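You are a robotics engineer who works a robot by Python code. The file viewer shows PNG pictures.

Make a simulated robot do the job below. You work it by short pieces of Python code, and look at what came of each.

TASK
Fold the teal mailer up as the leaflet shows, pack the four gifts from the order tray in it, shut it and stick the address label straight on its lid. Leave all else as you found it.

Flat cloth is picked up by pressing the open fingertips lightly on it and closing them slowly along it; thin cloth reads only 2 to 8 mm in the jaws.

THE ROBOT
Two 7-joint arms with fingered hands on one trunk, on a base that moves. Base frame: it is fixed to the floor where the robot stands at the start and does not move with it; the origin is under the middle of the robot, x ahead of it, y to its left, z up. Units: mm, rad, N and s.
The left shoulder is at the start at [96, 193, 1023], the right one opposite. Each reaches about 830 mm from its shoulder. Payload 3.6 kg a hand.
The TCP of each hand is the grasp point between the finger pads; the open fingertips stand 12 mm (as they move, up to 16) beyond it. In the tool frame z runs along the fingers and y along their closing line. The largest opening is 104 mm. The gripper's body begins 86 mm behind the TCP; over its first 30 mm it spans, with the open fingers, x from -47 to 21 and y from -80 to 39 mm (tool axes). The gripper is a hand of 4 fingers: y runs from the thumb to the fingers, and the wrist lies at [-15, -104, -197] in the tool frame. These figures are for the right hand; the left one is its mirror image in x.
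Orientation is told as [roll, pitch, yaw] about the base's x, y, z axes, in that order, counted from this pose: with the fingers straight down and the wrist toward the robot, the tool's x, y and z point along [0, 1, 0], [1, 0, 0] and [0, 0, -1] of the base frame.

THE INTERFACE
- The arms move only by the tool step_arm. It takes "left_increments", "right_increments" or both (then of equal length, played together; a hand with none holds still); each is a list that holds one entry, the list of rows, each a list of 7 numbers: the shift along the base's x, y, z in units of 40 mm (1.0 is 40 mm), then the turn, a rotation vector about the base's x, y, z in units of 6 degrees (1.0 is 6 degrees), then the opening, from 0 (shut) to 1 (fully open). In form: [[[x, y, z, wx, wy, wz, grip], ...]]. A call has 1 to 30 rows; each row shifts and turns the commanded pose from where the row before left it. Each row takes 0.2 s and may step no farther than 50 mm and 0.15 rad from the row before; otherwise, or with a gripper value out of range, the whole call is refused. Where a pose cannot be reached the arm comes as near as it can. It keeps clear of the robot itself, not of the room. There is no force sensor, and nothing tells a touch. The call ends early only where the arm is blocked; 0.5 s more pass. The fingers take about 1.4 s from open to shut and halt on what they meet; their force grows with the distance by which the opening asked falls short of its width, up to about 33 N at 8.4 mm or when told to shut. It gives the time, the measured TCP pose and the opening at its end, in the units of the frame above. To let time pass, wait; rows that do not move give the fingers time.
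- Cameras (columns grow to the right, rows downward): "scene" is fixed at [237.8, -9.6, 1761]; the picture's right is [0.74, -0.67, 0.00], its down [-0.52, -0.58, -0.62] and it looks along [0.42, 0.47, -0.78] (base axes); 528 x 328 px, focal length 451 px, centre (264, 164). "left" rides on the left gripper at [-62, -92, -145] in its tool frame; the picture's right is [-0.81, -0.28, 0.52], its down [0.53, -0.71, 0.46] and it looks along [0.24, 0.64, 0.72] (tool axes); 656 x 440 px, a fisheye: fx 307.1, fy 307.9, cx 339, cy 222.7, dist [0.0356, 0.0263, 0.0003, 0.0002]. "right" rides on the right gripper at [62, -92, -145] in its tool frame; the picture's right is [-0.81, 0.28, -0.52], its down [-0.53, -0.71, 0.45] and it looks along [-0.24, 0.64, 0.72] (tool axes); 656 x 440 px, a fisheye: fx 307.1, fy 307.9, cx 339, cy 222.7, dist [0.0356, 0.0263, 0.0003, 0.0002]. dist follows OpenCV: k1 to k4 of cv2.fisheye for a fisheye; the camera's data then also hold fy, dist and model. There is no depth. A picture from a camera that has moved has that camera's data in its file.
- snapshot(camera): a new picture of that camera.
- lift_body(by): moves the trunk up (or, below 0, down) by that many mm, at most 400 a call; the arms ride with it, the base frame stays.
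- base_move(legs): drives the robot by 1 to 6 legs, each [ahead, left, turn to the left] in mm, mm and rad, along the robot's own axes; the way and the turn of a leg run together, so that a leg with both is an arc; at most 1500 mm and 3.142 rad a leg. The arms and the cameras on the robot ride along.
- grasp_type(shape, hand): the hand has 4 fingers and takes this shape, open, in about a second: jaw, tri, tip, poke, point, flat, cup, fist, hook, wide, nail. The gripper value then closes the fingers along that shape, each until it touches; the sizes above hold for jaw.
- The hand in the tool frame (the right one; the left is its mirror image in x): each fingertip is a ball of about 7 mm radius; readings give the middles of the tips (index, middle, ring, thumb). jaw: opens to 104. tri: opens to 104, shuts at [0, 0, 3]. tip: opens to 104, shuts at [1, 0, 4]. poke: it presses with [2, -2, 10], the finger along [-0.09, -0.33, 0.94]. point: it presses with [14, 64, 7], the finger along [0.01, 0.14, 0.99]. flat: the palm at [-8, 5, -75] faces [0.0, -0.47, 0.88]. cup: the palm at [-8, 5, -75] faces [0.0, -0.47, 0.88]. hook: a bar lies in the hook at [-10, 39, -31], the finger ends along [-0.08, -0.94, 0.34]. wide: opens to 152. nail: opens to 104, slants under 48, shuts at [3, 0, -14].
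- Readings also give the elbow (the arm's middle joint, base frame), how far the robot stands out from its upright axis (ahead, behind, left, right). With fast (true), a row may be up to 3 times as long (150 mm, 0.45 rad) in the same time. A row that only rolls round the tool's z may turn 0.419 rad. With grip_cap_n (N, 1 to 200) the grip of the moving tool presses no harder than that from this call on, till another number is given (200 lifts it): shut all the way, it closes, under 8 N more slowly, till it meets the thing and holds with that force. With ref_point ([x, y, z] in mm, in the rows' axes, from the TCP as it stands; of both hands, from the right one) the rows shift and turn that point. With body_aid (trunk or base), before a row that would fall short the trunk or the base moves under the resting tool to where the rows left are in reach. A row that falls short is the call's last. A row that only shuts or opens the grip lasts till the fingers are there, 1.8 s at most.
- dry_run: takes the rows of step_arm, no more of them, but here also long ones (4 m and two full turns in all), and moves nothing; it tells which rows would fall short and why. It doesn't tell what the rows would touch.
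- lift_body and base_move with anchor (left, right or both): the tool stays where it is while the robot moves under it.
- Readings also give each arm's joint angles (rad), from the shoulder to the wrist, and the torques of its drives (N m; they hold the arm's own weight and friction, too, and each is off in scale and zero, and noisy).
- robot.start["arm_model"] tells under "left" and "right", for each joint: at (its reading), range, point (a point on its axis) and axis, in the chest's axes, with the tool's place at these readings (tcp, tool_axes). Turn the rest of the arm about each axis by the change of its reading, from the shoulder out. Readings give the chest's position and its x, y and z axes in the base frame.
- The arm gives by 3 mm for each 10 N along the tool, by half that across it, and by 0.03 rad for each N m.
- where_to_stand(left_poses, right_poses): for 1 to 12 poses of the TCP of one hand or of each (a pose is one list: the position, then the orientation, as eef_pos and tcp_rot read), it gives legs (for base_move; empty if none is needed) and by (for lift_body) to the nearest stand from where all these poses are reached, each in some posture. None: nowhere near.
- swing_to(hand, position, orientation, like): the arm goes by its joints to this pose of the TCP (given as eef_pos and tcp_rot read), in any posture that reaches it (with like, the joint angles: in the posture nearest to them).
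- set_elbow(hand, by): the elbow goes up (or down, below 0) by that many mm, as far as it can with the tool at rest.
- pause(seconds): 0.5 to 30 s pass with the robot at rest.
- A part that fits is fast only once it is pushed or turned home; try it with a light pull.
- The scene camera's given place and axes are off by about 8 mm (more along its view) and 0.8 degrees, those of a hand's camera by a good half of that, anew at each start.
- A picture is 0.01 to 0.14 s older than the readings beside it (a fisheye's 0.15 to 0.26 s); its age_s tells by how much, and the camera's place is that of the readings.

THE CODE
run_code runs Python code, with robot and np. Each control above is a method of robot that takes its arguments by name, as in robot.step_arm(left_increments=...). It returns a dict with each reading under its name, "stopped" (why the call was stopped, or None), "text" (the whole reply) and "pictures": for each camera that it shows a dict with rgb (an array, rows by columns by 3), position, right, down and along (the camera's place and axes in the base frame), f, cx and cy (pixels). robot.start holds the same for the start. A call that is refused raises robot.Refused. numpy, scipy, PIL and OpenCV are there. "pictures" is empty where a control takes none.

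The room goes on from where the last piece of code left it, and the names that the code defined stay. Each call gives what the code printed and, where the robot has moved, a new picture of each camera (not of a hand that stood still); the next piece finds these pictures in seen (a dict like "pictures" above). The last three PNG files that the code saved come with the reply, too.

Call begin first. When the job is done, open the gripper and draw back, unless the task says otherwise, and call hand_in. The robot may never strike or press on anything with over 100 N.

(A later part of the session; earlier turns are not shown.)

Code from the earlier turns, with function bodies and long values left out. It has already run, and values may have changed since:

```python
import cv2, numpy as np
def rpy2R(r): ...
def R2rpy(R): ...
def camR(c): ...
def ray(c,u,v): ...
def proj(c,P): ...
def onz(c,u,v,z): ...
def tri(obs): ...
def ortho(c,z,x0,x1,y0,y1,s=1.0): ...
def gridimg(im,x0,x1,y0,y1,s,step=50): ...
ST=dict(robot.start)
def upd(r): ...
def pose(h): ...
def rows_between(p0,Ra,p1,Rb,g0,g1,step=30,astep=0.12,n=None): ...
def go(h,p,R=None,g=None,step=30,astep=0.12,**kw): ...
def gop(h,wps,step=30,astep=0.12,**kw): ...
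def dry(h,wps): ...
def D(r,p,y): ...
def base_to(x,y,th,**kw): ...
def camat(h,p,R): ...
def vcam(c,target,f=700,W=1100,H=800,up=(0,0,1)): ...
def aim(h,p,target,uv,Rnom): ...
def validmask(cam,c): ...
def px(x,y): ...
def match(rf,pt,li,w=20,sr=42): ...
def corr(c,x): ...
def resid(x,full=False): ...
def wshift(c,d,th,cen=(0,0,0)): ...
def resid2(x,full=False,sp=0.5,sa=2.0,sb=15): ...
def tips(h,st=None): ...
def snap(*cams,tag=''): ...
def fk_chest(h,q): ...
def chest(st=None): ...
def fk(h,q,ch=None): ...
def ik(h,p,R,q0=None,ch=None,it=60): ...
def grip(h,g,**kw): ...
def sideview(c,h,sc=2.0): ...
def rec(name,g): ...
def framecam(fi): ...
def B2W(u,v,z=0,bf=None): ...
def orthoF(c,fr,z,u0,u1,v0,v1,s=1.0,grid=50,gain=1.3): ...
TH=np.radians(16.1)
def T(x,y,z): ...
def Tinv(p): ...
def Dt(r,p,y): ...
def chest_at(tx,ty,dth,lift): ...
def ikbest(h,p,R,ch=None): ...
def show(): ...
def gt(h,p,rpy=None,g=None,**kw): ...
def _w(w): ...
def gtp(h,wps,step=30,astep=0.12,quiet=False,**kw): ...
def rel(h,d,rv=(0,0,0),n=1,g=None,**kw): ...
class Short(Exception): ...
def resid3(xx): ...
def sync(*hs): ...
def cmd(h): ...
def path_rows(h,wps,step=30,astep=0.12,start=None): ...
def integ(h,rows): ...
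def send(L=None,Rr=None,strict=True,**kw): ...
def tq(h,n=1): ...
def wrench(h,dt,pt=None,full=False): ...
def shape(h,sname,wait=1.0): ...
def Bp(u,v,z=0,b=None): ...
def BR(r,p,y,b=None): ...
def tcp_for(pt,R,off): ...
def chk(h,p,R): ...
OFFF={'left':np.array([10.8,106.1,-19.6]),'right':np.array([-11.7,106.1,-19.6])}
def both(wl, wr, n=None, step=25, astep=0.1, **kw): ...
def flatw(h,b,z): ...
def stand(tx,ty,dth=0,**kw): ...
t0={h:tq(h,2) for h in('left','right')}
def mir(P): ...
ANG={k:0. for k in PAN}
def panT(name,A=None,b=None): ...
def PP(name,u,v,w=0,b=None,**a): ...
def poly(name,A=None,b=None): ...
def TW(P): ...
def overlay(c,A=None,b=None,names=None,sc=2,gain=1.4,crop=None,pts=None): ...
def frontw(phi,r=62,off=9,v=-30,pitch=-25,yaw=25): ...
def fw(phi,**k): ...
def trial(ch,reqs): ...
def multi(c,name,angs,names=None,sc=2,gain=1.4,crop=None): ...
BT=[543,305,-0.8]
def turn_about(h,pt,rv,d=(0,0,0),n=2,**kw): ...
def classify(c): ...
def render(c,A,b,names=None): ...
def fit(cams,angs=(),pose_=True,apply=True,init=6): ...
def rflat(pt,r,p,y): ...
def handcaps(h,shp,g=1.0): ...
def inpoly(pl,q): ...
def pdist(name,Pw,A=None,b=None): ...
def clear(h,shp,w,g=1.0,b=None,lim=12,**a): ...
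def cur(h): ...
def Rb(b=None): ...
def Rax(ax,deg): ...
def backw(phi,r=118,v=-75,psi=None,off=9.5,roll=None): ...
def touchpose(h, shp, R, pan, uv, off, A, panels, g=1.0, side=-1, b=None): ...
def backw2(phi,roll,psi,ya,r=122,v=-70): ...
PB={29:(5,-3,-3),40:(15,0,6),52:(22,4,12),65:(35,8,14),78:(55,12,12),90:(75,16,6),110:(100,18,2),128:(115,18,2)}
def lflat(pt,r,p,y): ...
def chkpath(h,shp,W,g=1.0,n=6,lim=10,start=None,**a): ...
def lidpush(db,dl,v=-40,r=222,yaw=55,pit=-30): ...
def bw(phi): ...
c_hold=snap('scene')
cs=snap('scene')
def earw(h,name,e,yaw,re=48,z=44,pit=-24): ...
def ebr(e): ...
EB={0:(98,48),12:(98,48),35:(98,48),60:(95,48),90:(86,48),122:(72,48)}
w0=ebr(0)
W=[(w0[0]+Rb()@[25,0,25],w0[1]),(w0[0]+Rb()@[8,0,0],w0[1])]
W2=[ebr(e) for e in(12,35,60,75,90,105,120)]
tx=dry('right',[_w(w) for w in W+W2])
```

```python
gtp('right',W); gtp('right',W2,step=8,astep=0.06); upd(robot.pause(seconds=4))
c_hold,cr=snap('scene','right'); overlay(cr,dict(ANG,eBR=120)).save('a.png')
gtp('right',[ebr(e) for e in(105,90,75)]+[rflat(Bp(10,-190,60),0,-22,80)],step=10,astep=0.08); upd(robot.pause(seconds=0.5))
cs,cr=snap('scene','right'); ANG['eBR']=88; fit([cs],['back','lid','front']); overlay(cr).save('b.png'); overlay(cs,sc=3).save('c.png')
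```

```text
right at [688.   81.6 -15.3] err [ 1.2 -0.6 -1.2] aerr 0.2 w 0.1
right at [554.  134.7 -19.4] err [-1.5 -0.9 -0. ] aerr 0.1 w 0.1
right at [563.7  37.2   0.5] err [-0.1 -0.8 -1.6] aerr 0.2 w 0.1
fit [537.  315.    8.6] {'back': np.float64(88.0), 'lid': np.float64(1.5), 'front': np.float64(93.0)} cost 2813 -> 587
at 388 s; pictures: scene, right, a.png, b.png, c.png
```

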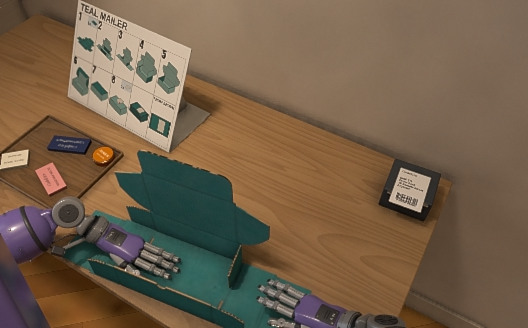

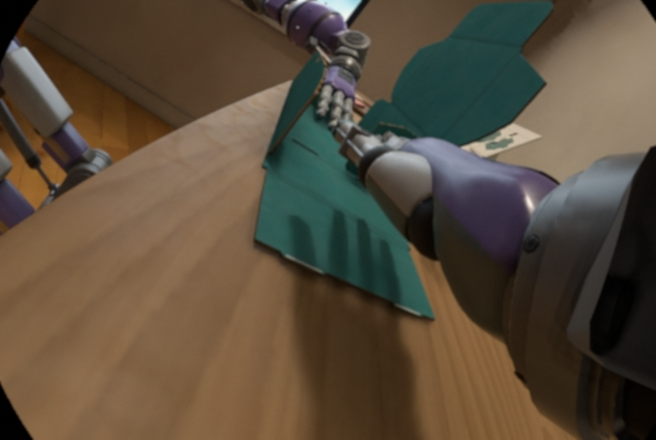

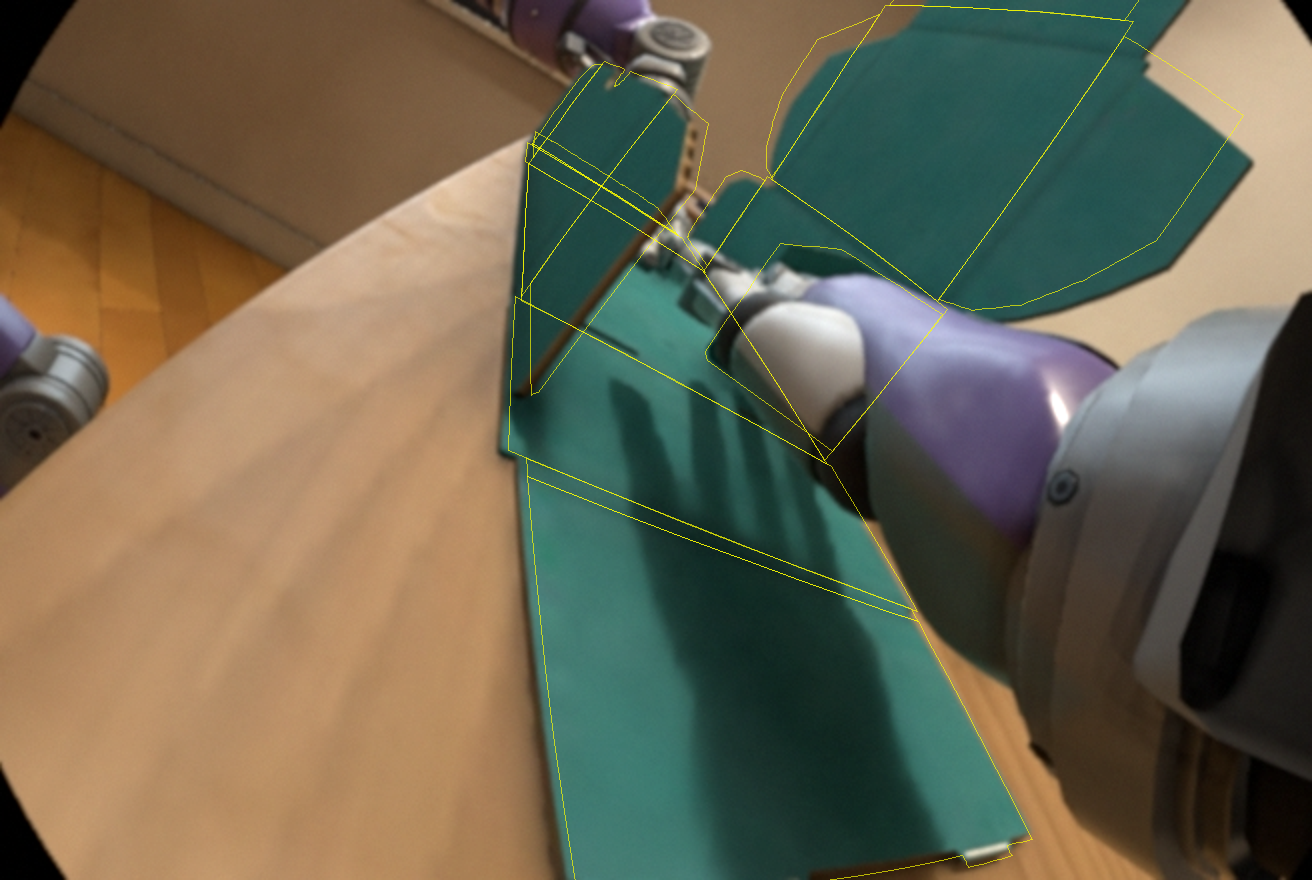

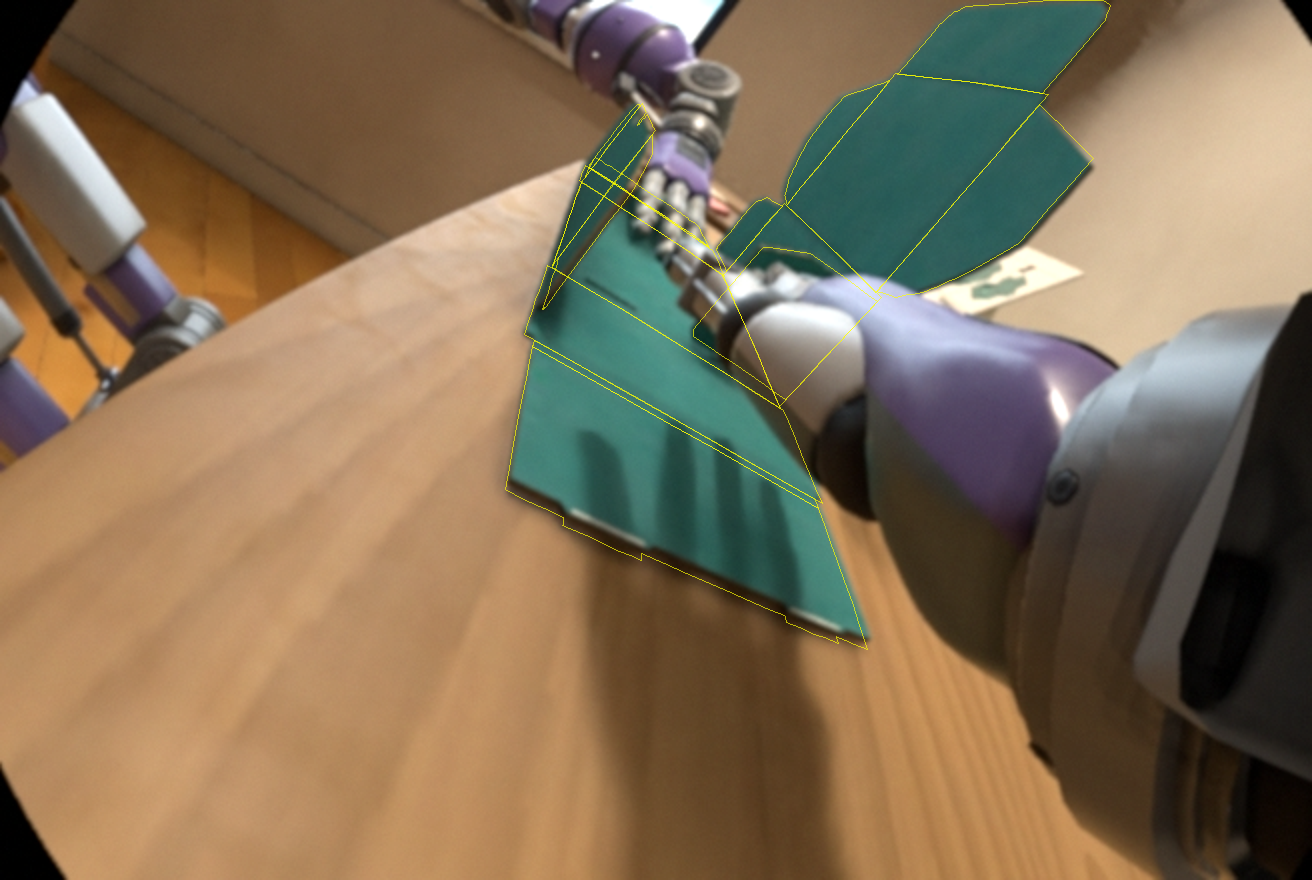

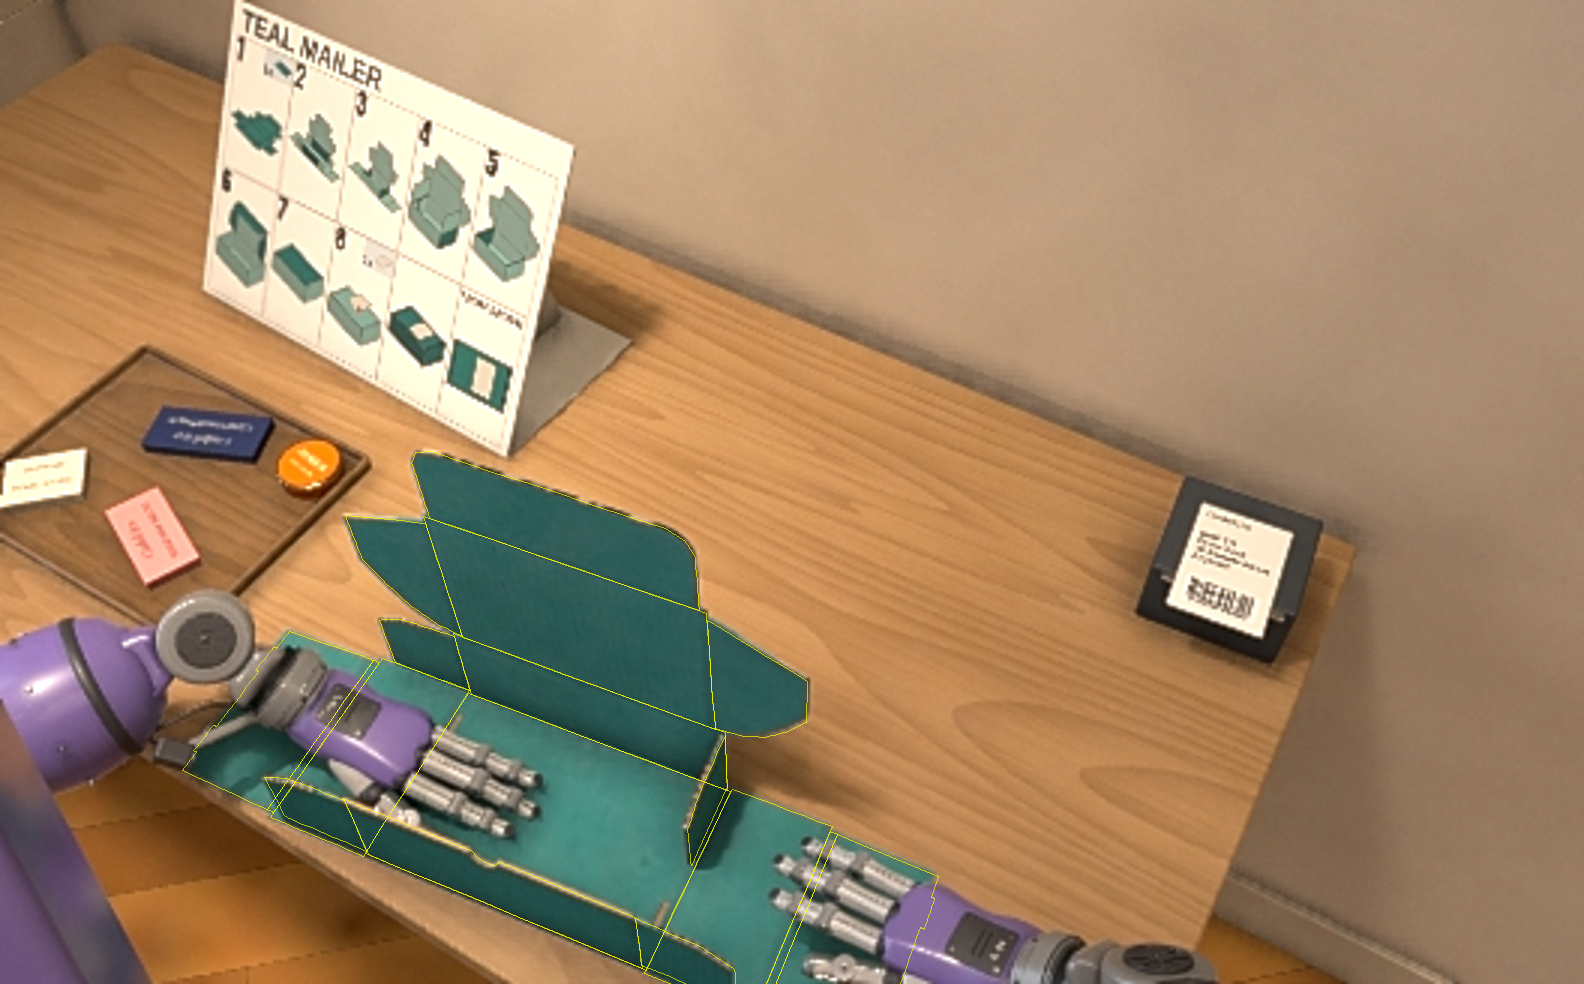

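```python
BT[:]=[538,315,8.7]
EF={0:(66,45),35:(72,45),60:(80,45),90:(90,42),122:(96,38)}
def efr(e):
    ks=sorted(EF); return earw('right','eFR',e,*[float(np.interp(e,ks,[EF[k][i] for k in ks])) for i in range(2)])
for e in(0,35,60,90,105,122): w=efr(e); print(e,clear('right','flat',w,eFR=e),chk('right',*w))
w0=efr(0); W=[rflat(Bp(-10,-250,70),0,-22,80),rflat(Bp(-115,-240,60),0,-24,72),(w0[0]+Rb()@[-14,0,0],w0[1])]
chkpath('right','flat',W); W2=[efr(e) for e in(0,18,35,60,75,90,105,120)]
tx=dry('right',[_w(w) for w in W+W2]); print(tx[:300])
```

```text
0 {'eFR': '0 ring'} right e0 a0 mg0.13 q[ 0.9  2.  -1.3  2.4  0.5  0.5  0.4]
35 {'eFR': '0 ring'} right e0 a0 mg0.31 q[ 0.5  2.  -0.8  2.2  0.5  0.6  0.5]
60 {'eFR': '-0 middle'} right e0 a0 mg0.05 q[ 1.2  1.7 -1.1  2.1  2.8 -0.7 -1.8]
90 {'eFR': '0 middle'} right e0 a0 mg0.59 q[-0.   2.  -0.1  1.9  0.1  0.8  0.9]
105 {'eFR': '-0 middle', 'eBR': '8 ring'} right e0 a0 mg0.56 q[-0.1  2.   0.   1.9  0.1  0.8  0.9]
122 {'front': '7 index', 'eFR': '0 middle', 'eBR': '11 ring'} right e0 a0 mg0.54 q[-0.2  2.   0.1  1.9  0.1  0.9  0.9]
every row is in reach
right fingertips at the last pose, as now bent (base frame): [[426.0, 321.0, 821.0], [440.0, 342.0, 821.0], [463.0, 344.0, 822.0], [423.0, 267.0, 826.0]]
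at 388 s; pictures: scene
```

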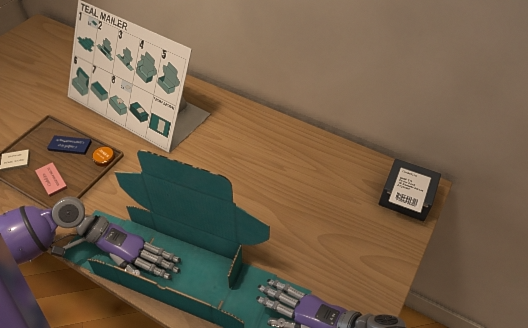

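```python
gtp('right',W); gtp('right',W2,step=8,astep=0.06); upd(robot.pause(seconds=4))
c_hold,cr=snap('scene','right'); overlay(c_hold,dict(ANG,eFR=120),sc=4,crop=(120,200,360,328)).save('a.png')
gtp('right',[efr(e) for e in(105,90,75)]+[rflat(Bp(-30,-190,60),0,-22,85),rflat(Bp(-10,-200,150),0,-15,85)],step=12,astep=0.08); upd(robot.pause(seconds=0.5))
cs,cr=snap('scene','right'); ANG['eFR']=88; fit([cs],['back','lid','front']); overlay(cr).save('b.png'); overlay(cs,sc=5,crop=(120,200,360,328)).save('c.png')
```

```text
right at [419.   56.1 -17.5] err [ 1.3 -1.2 -2.6] aerr 0.3 w 0.1
right at [527.2 116.3 -18.5] err [-1.9 -1.8 -0.4] aerr 1.8 w 0.1
right at [552.3  17.2 102.8] err [-0.6 -0.6 -0.8] aerr 0.2 w 0.1
fit [548.5 325.9  20.8] {'back': np.float64(88.0), 'lid': np.float64(1.9), 'front': np.float64(93.0)} cost 6710 -> 609
at 405 s; pictures: scene, right, a.png, b.png, c.png
```

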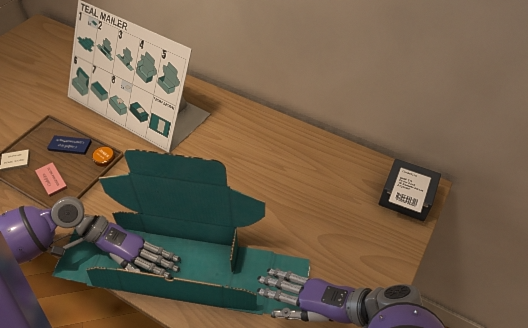

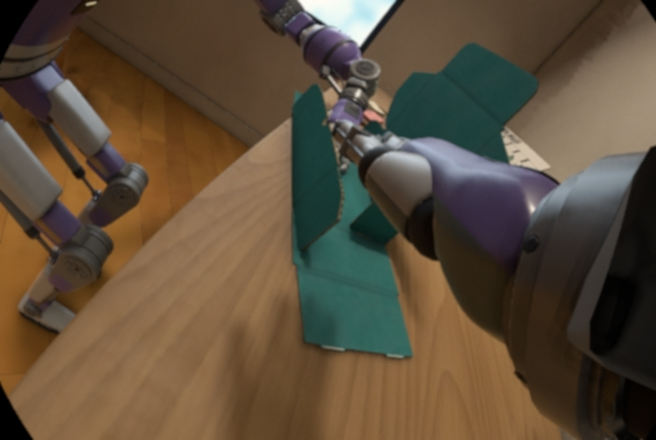

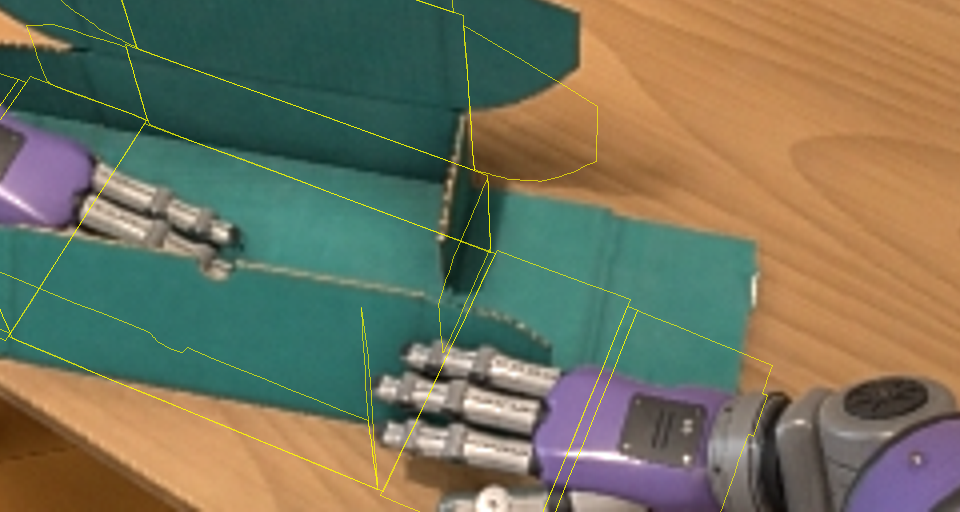

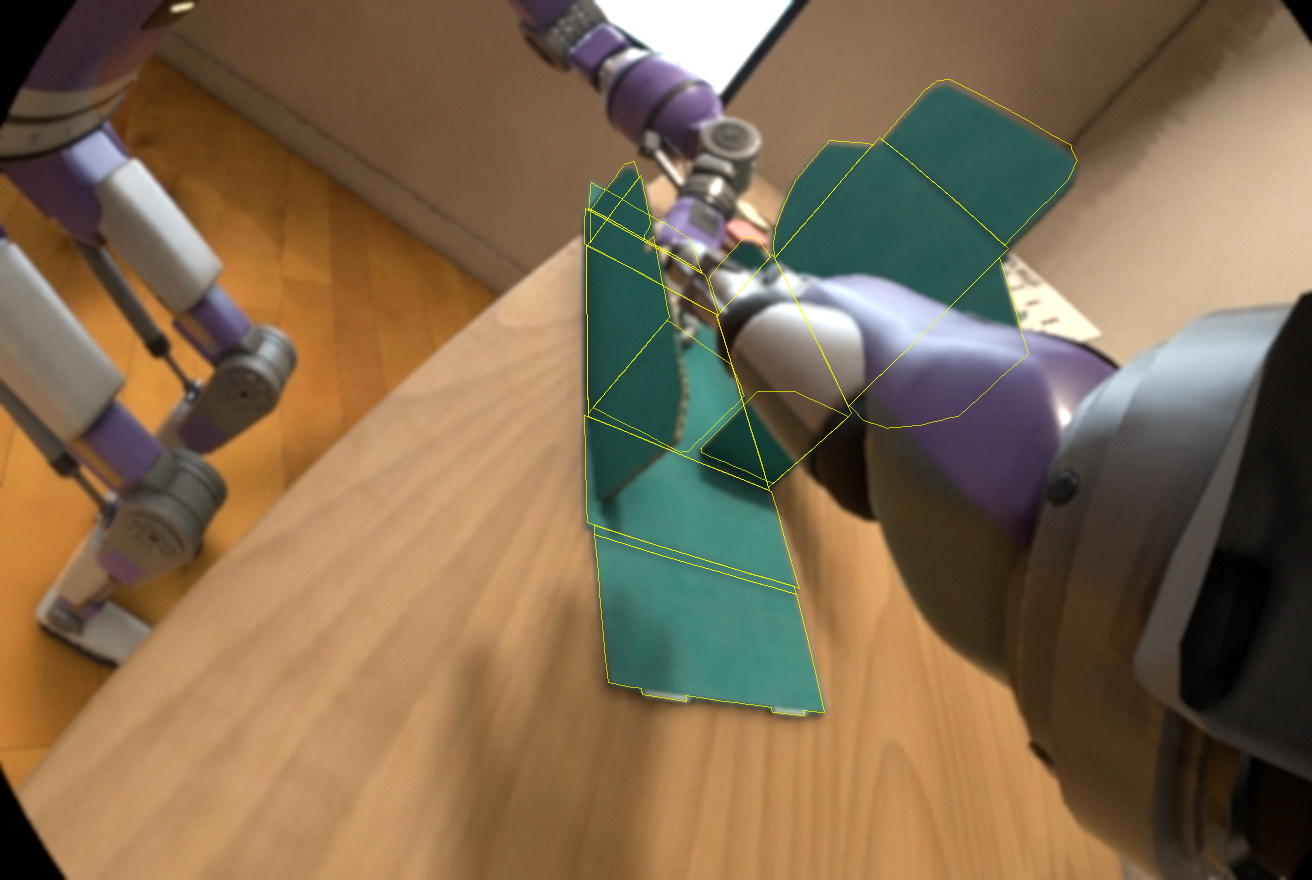

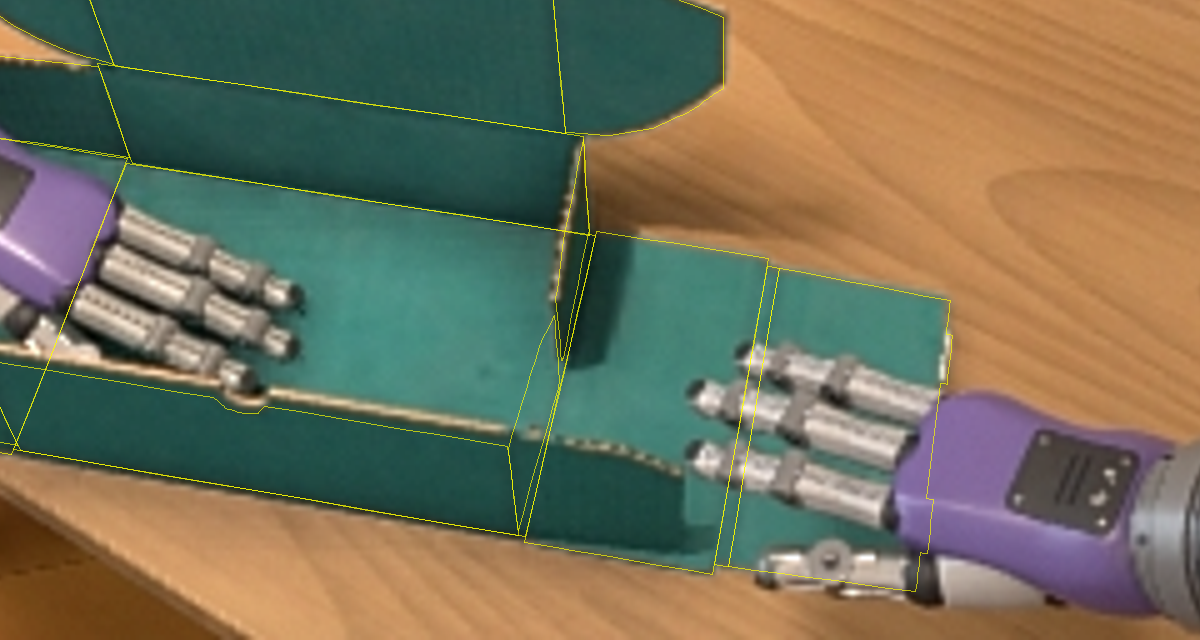

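```python
ANG['eFR']=8; ANG['front']=99
cl=snap('left')
fit([cs,cr],['front','eFR','eFL','back'])
overlay(cs,sc=5,crop=(40,140,340,328)).save('c.png'); overlay(cl).save('a.png')
print(wrench('left',tq('left',2)-t0['left'],tips('left')[1]),clear('left','flat',cur('left')))
```

```text
fit [547.8 325.1  21.1] {'front': np.float64(95.2), 'eFR': np.float64(8.0), 'eFL': np.float64(0.8), 'back': np.float64(87.2)} cost 2465 -> 2403
[ 1.2  3.9 13.1] {'base': '-2 index', 'table': '1 index'}
at 405 s; pictures: scene, c.png, a.png
```

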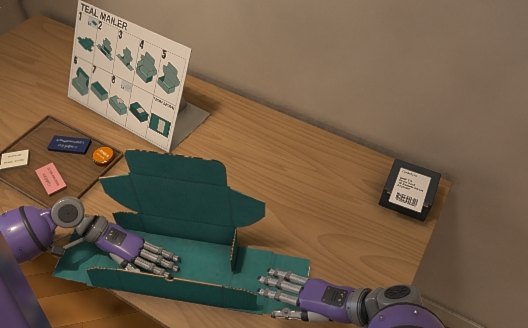

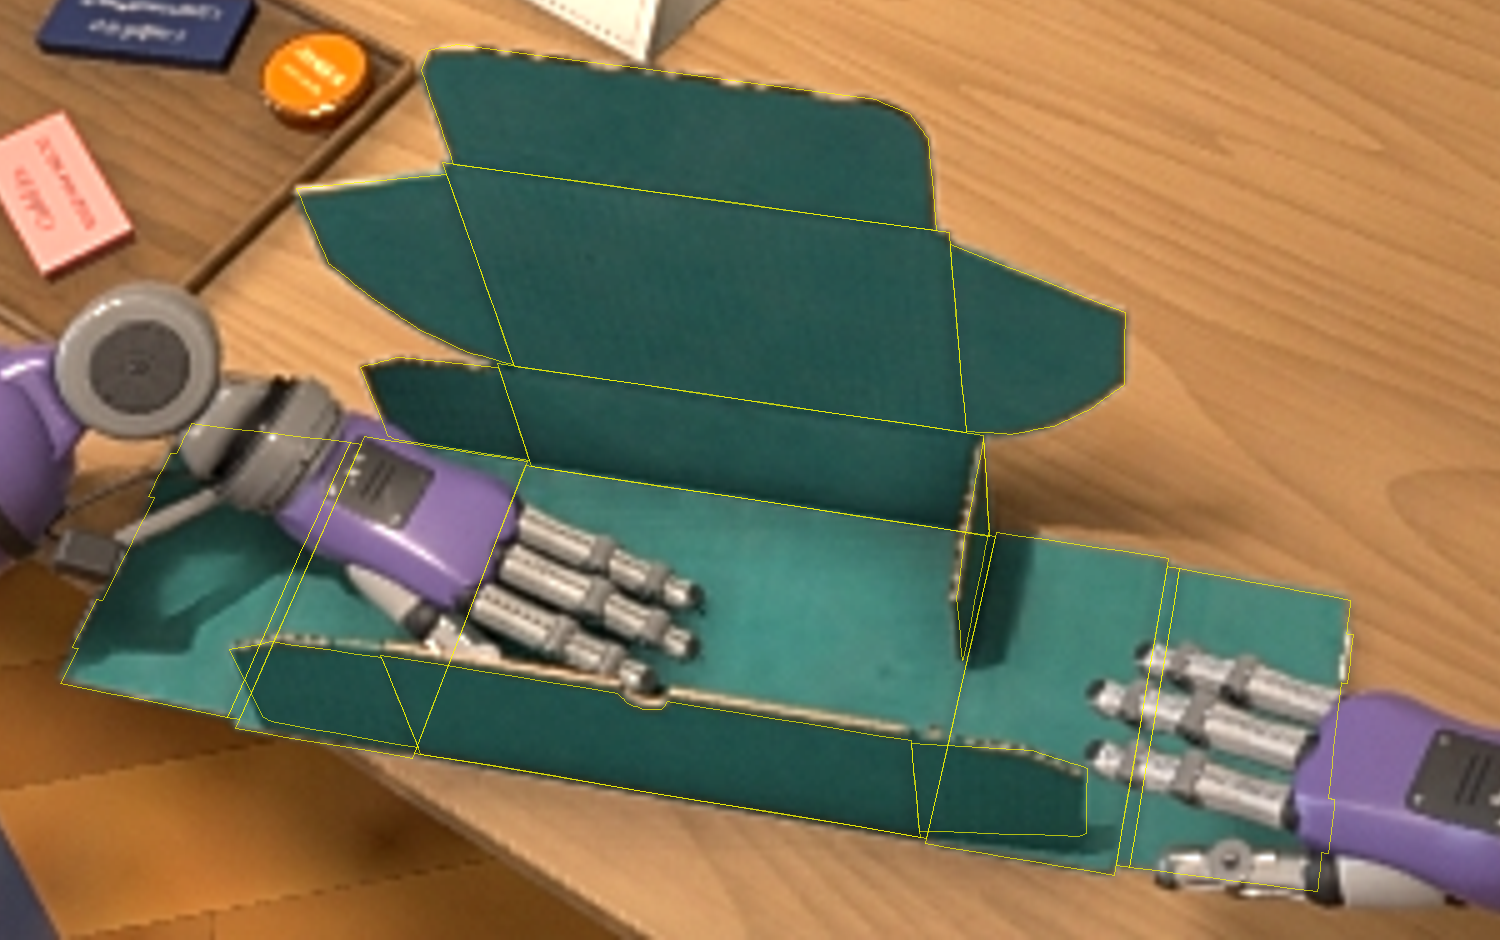

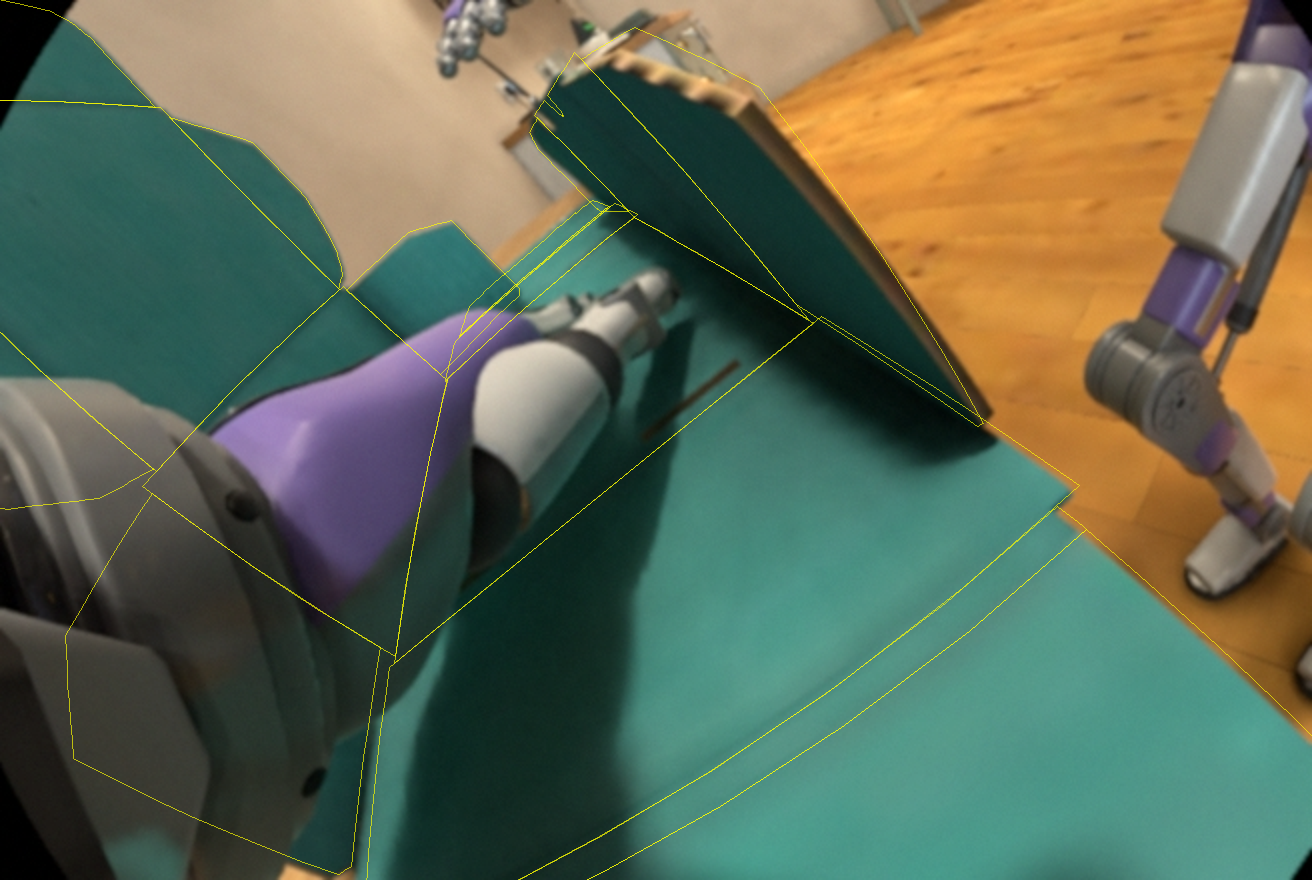

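```python
p,R=cur('left'); W=[(p+[0,0,25],R),(p+Rb()@[-8,25,135],R),(p+Rb()@[-20,60,190],BR(0,-10,-70))]
chkpath('left','flat',W); print(dry('left',[_w(w) for w in W])[:200])
gtp('left',W); shape('left','jaw',0)
b=T(5,300,0); base_to(b[0],b[1],TH,anchor='both'); upd(robot.lift_body(by=60,anchor='both')); sync('left','right'); show()
cs,cl,cr=snap('scene','left','right'); fit([cs,cr],['front','back'])
```

```text
seg 0 {'base': '2 index', 'table': '5 index'}
  seg 1 {'front': '6 thumb'}
every row is in reach
left fingertips at the last pose, as now bent (base frame): [[389.0, 524.0, 971.0], [409.0, 538.0, 965.0], [415.0, 560.0, 971.0], [336.0, 523.0, 984.0]]
left at [467.5 471.3 147.9] err [ 0.4 -0.1 -0.9] aerr 0.2 w 0.0
base [-76.8, 286.2, 0.275] [619.0, 290.0, 560.0, 511.0]
left [469.4 467.9 149.3] [  0.1 -10.2 -49.6] w 104.0 jaw q [1.76, 1.33, -1.08, 2.24, 1.54, -0.89, 0.04] el [188. 788. 282.]
right [550.6  13.  102.8] [  0.1 -15.   93. ] w 0.1 flat q [-0.51, 2.48, 0.24, 1.09, 0.29, 1.38, 1.01] el [320. -85. 399.]
base [  5.6 296.3] -0.3 chest [ 71.6 297.9 319.2] trunk [-320.0, 216.0] t 416.1
fit [547.  327.4  21. ] {'front': np.float64(93.8), 'back': np.float64(87.2)} cost 2629 -> 2508
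at 416 s; pictures: scene, right, left
```

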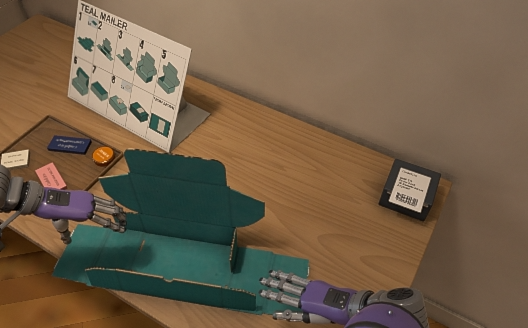

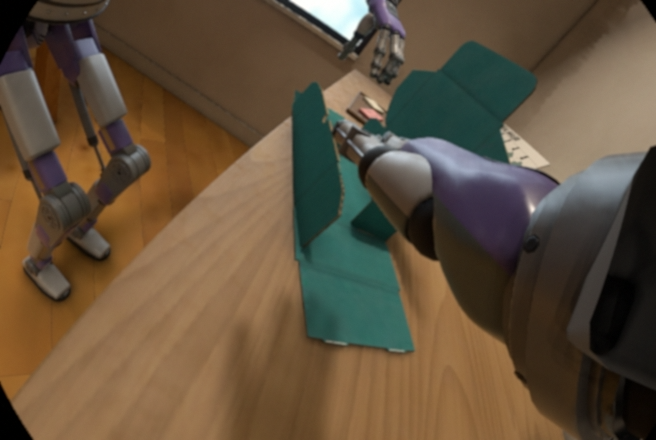

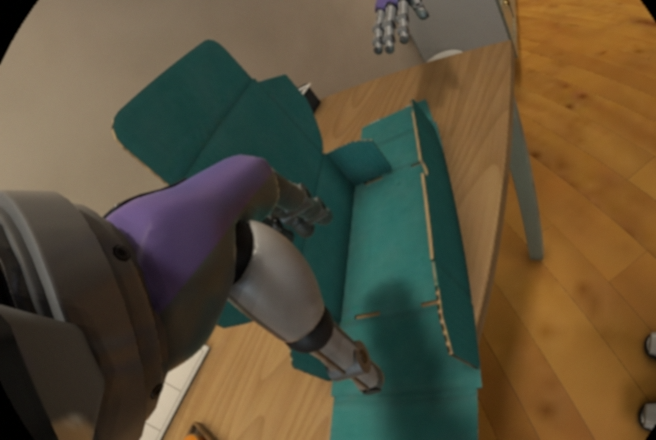

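```python
BT[:]=[547.5,326,21]; ANG.update(front=94.5,back=87.3,lid=1.5,eBR=88,eFR=8,eFL=0,wR=3)
gtp('right',[rflat([540,20,170],0,-15,50)])
def pinchF(b=None,dz=0,v=-22,ang=None):
    a=ANG['front'] if ang is None else ang
    return (PP('front',-75.5-60,v,0,b=b,front=a)+[0,0,dz],BR(0,a-90,0,b))
WL=[([480,380,160],D(0,-3,-10),0.6),(*pinchF(dz=70),0.45),(*pinchF(),0.45)]
B2=[474,300,0]
bs=[np.array(BT)+(np.array(B2)-BT)*k/6 for k in range(1,7)]
W2=[pinchF(b) for b in bs]
chkpath('left','jaw',WL); tx=dry('left',[_w(w) for w in WL+W2]); print(tx[:300])
if 'every row' in tx:
    gtp('left',WL); grip('left',0.0,grip_cap_n=15); print(ST['left_fingertips'])
    gtp('left',W2,step=8,astep=0.04); upd(robot.pause(seconds=0.5))
    BT[:]=B2; cs,cl,cr=snap('scene','left','right'); fit([cs,cl],['front','back']); overlay(cl).save('a.png')
```

```text
right at [495.2 -67.9 125. ] err [-2.   0.4  1.4] aerr 0.3 w 0.1
every row is in reach
left fingertips at the last pose, as now bent (base frame): [[368.0, 390.0, 832.0], [363.0, 406.0, 831.0], [359.0, 423.0, 835.0], [253.0, 363.0, 843.0]]
left at [487.5 282.8  58.5] err [-1.8  2.7 -2.3] aerr 0.2 w 47.0
[[-7.7, 1.8, 4.5], [10.9, 4.0, 3.4], [27.5, 3.1, -0.2], [-1.1, -10.2, 3.2]]
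left at [402.6 276.9  61.1] err [-0.6 -1.1  0.3] aerr 0.3 w 0.4
fit [468.8 309.4   8.8] {'front': np.float64(118.5), 'back': np.float64(86.6)} cost 25791 -> 5118
at 427 s; pictures: scene, right, left, a.png
```

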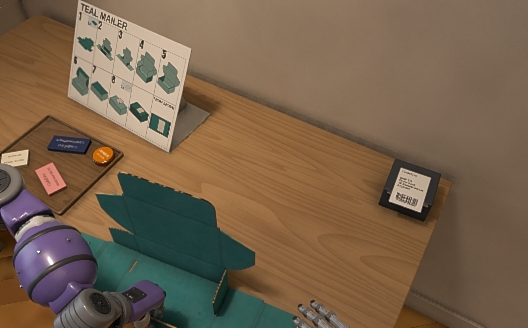

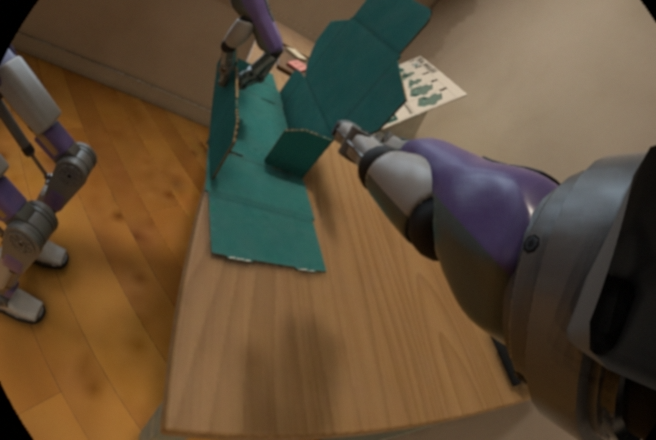

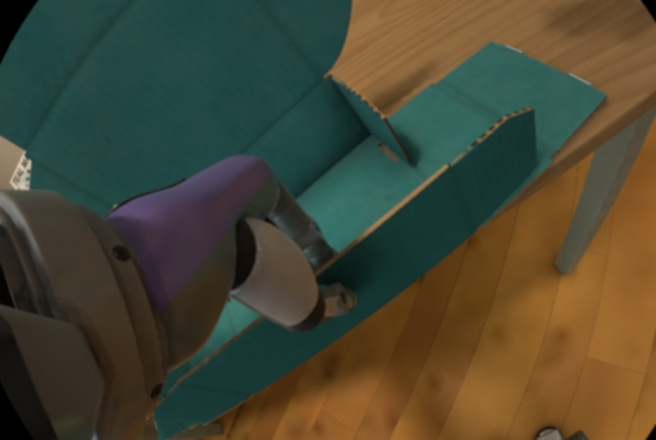

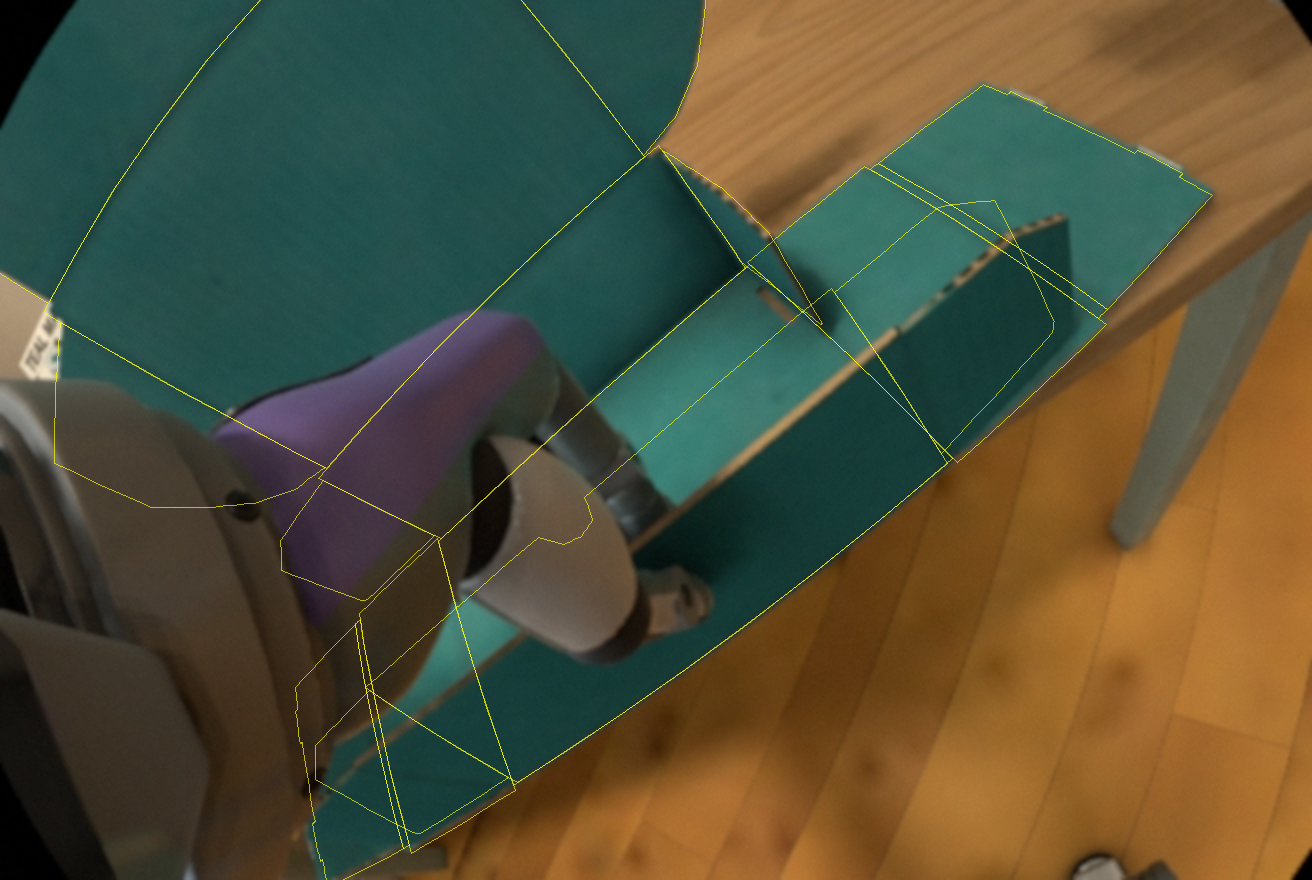

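```python
ANG['front']=95
turn_about('left',cmd('left')[0],[0,0,-9],d=[3,0,0],n=4); upd(robot.pause(seconds=0.5))
BT[:]=[472,299,1]; cs,cl,cr=snap('scene','left','right'); fit([cs,cl,cr],['back']); multi(cl,'front',[90,95,100],['front','eFR']).save('a.png'); overlay(cr).save('b.png')
```

```text
left at [406.4 278.5  62.2] err [0.2 0.5 1.4] aerr 0.5 w 0.4
fit [472.4 303.9   2.6] {'back': np.float64(86.6)} cost 8566 -> 4764
at 429 s; pictures: scene, left, a.png, b.png
```

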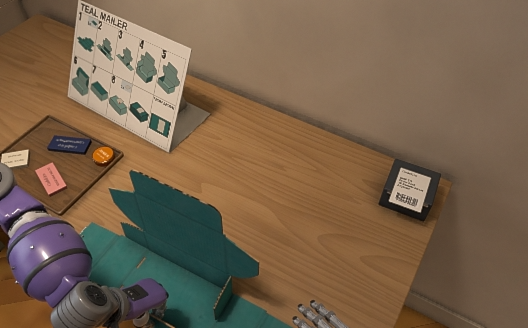

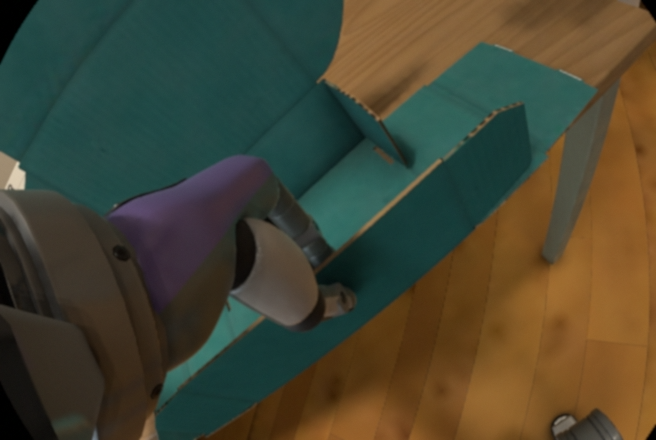

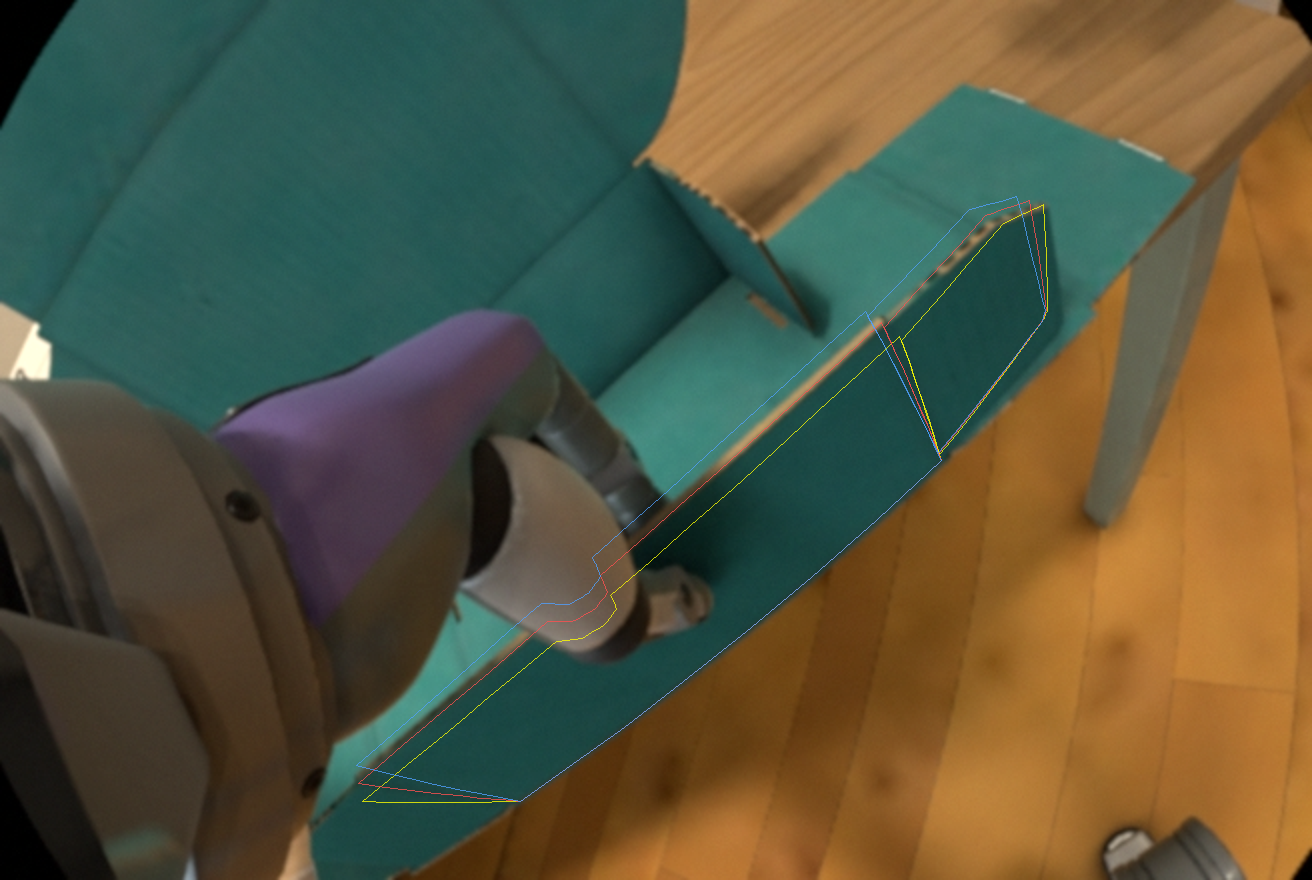

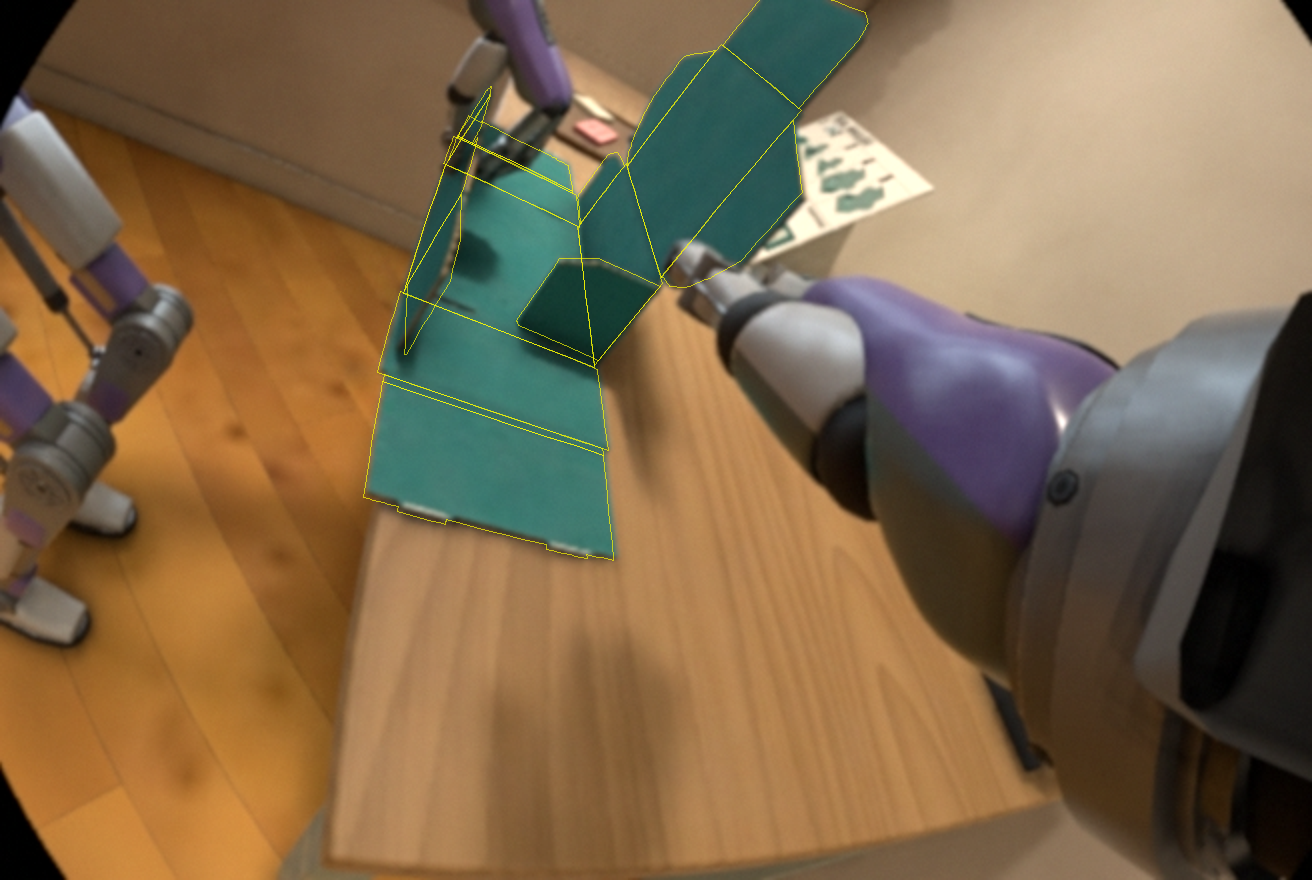

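```python
turn_about('left',cmd('left')[0],[0,0,-3],d=[-3,0,0],n=2)
grip('left',0.5)
p,_=cmd('left'); gt('left',p+[0,0,65])
BT[:]=[469,302,0.5]; cs,cl,cr=snap('scene','left','right'); fit([cs,cl,cr],['back'])
W=[(Bp(-30,10,135),BR(0,0,-45),0.8),(Bp(3,15,115),BR(0,0,-90),1.0),(Bp(3,15,26),)]
chkpath('left','jaw',W,g=0.5); print(dry('left',[_w(w) for w in W])[:200])
gtp('left',W,grip_cap_n=200); t0['left']=tq('left',2)
gt('left',Bp(3,15,3),step=8); print(wrench('left',tq('left',2)-t0['left']),Tinv(tips('left')))
cs,cl,cr=snap('scene','left','right'); fit([cs,cl,cr],['back']); multi(cl,'front',[90,95,100],['front','eFR','sR']).save('a.png')
```

```text
left at [404.  277.6  61.4] err [ 0.8 -0.4  0.6] aerr 0.2 w 0.4
left at [400.6 277.1 126.3] err [-2.6 -0.9  0.5] aerr  w 50.5
fit [470.1 301.2   0.3] {'back': np.float64(87.3)} cost 3557 -> 3330
every row is in reach
left fingertips at the last pose, as now bent (base frame): [[370.0, 402.0, 802.0], [386.0, 407.0, 802.0], [402.0, 410.0, 806.0], [357.0, 468.0, 803.0]]
left at [473.9 315.5  25.3] err [ 0.8 -0.8 -0.7] aerr 0.3 w 97.3
left at [472.4 314.   12.2] err [-0.6 -2.3  9.2] aerr  w 95.2
[-0.2  1.8 19.5] [[466.1 256.4  11.3]
 [482.  256.9  10. ]
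 [500.3 255.5  14.9]
 [470.8 373.5   9.2]]
fit [471.2 302.    0.3] {'back': np.float64(87.3)} cost 5662 -> 5066
at 438 s; pictures: scene, left, a.png
```

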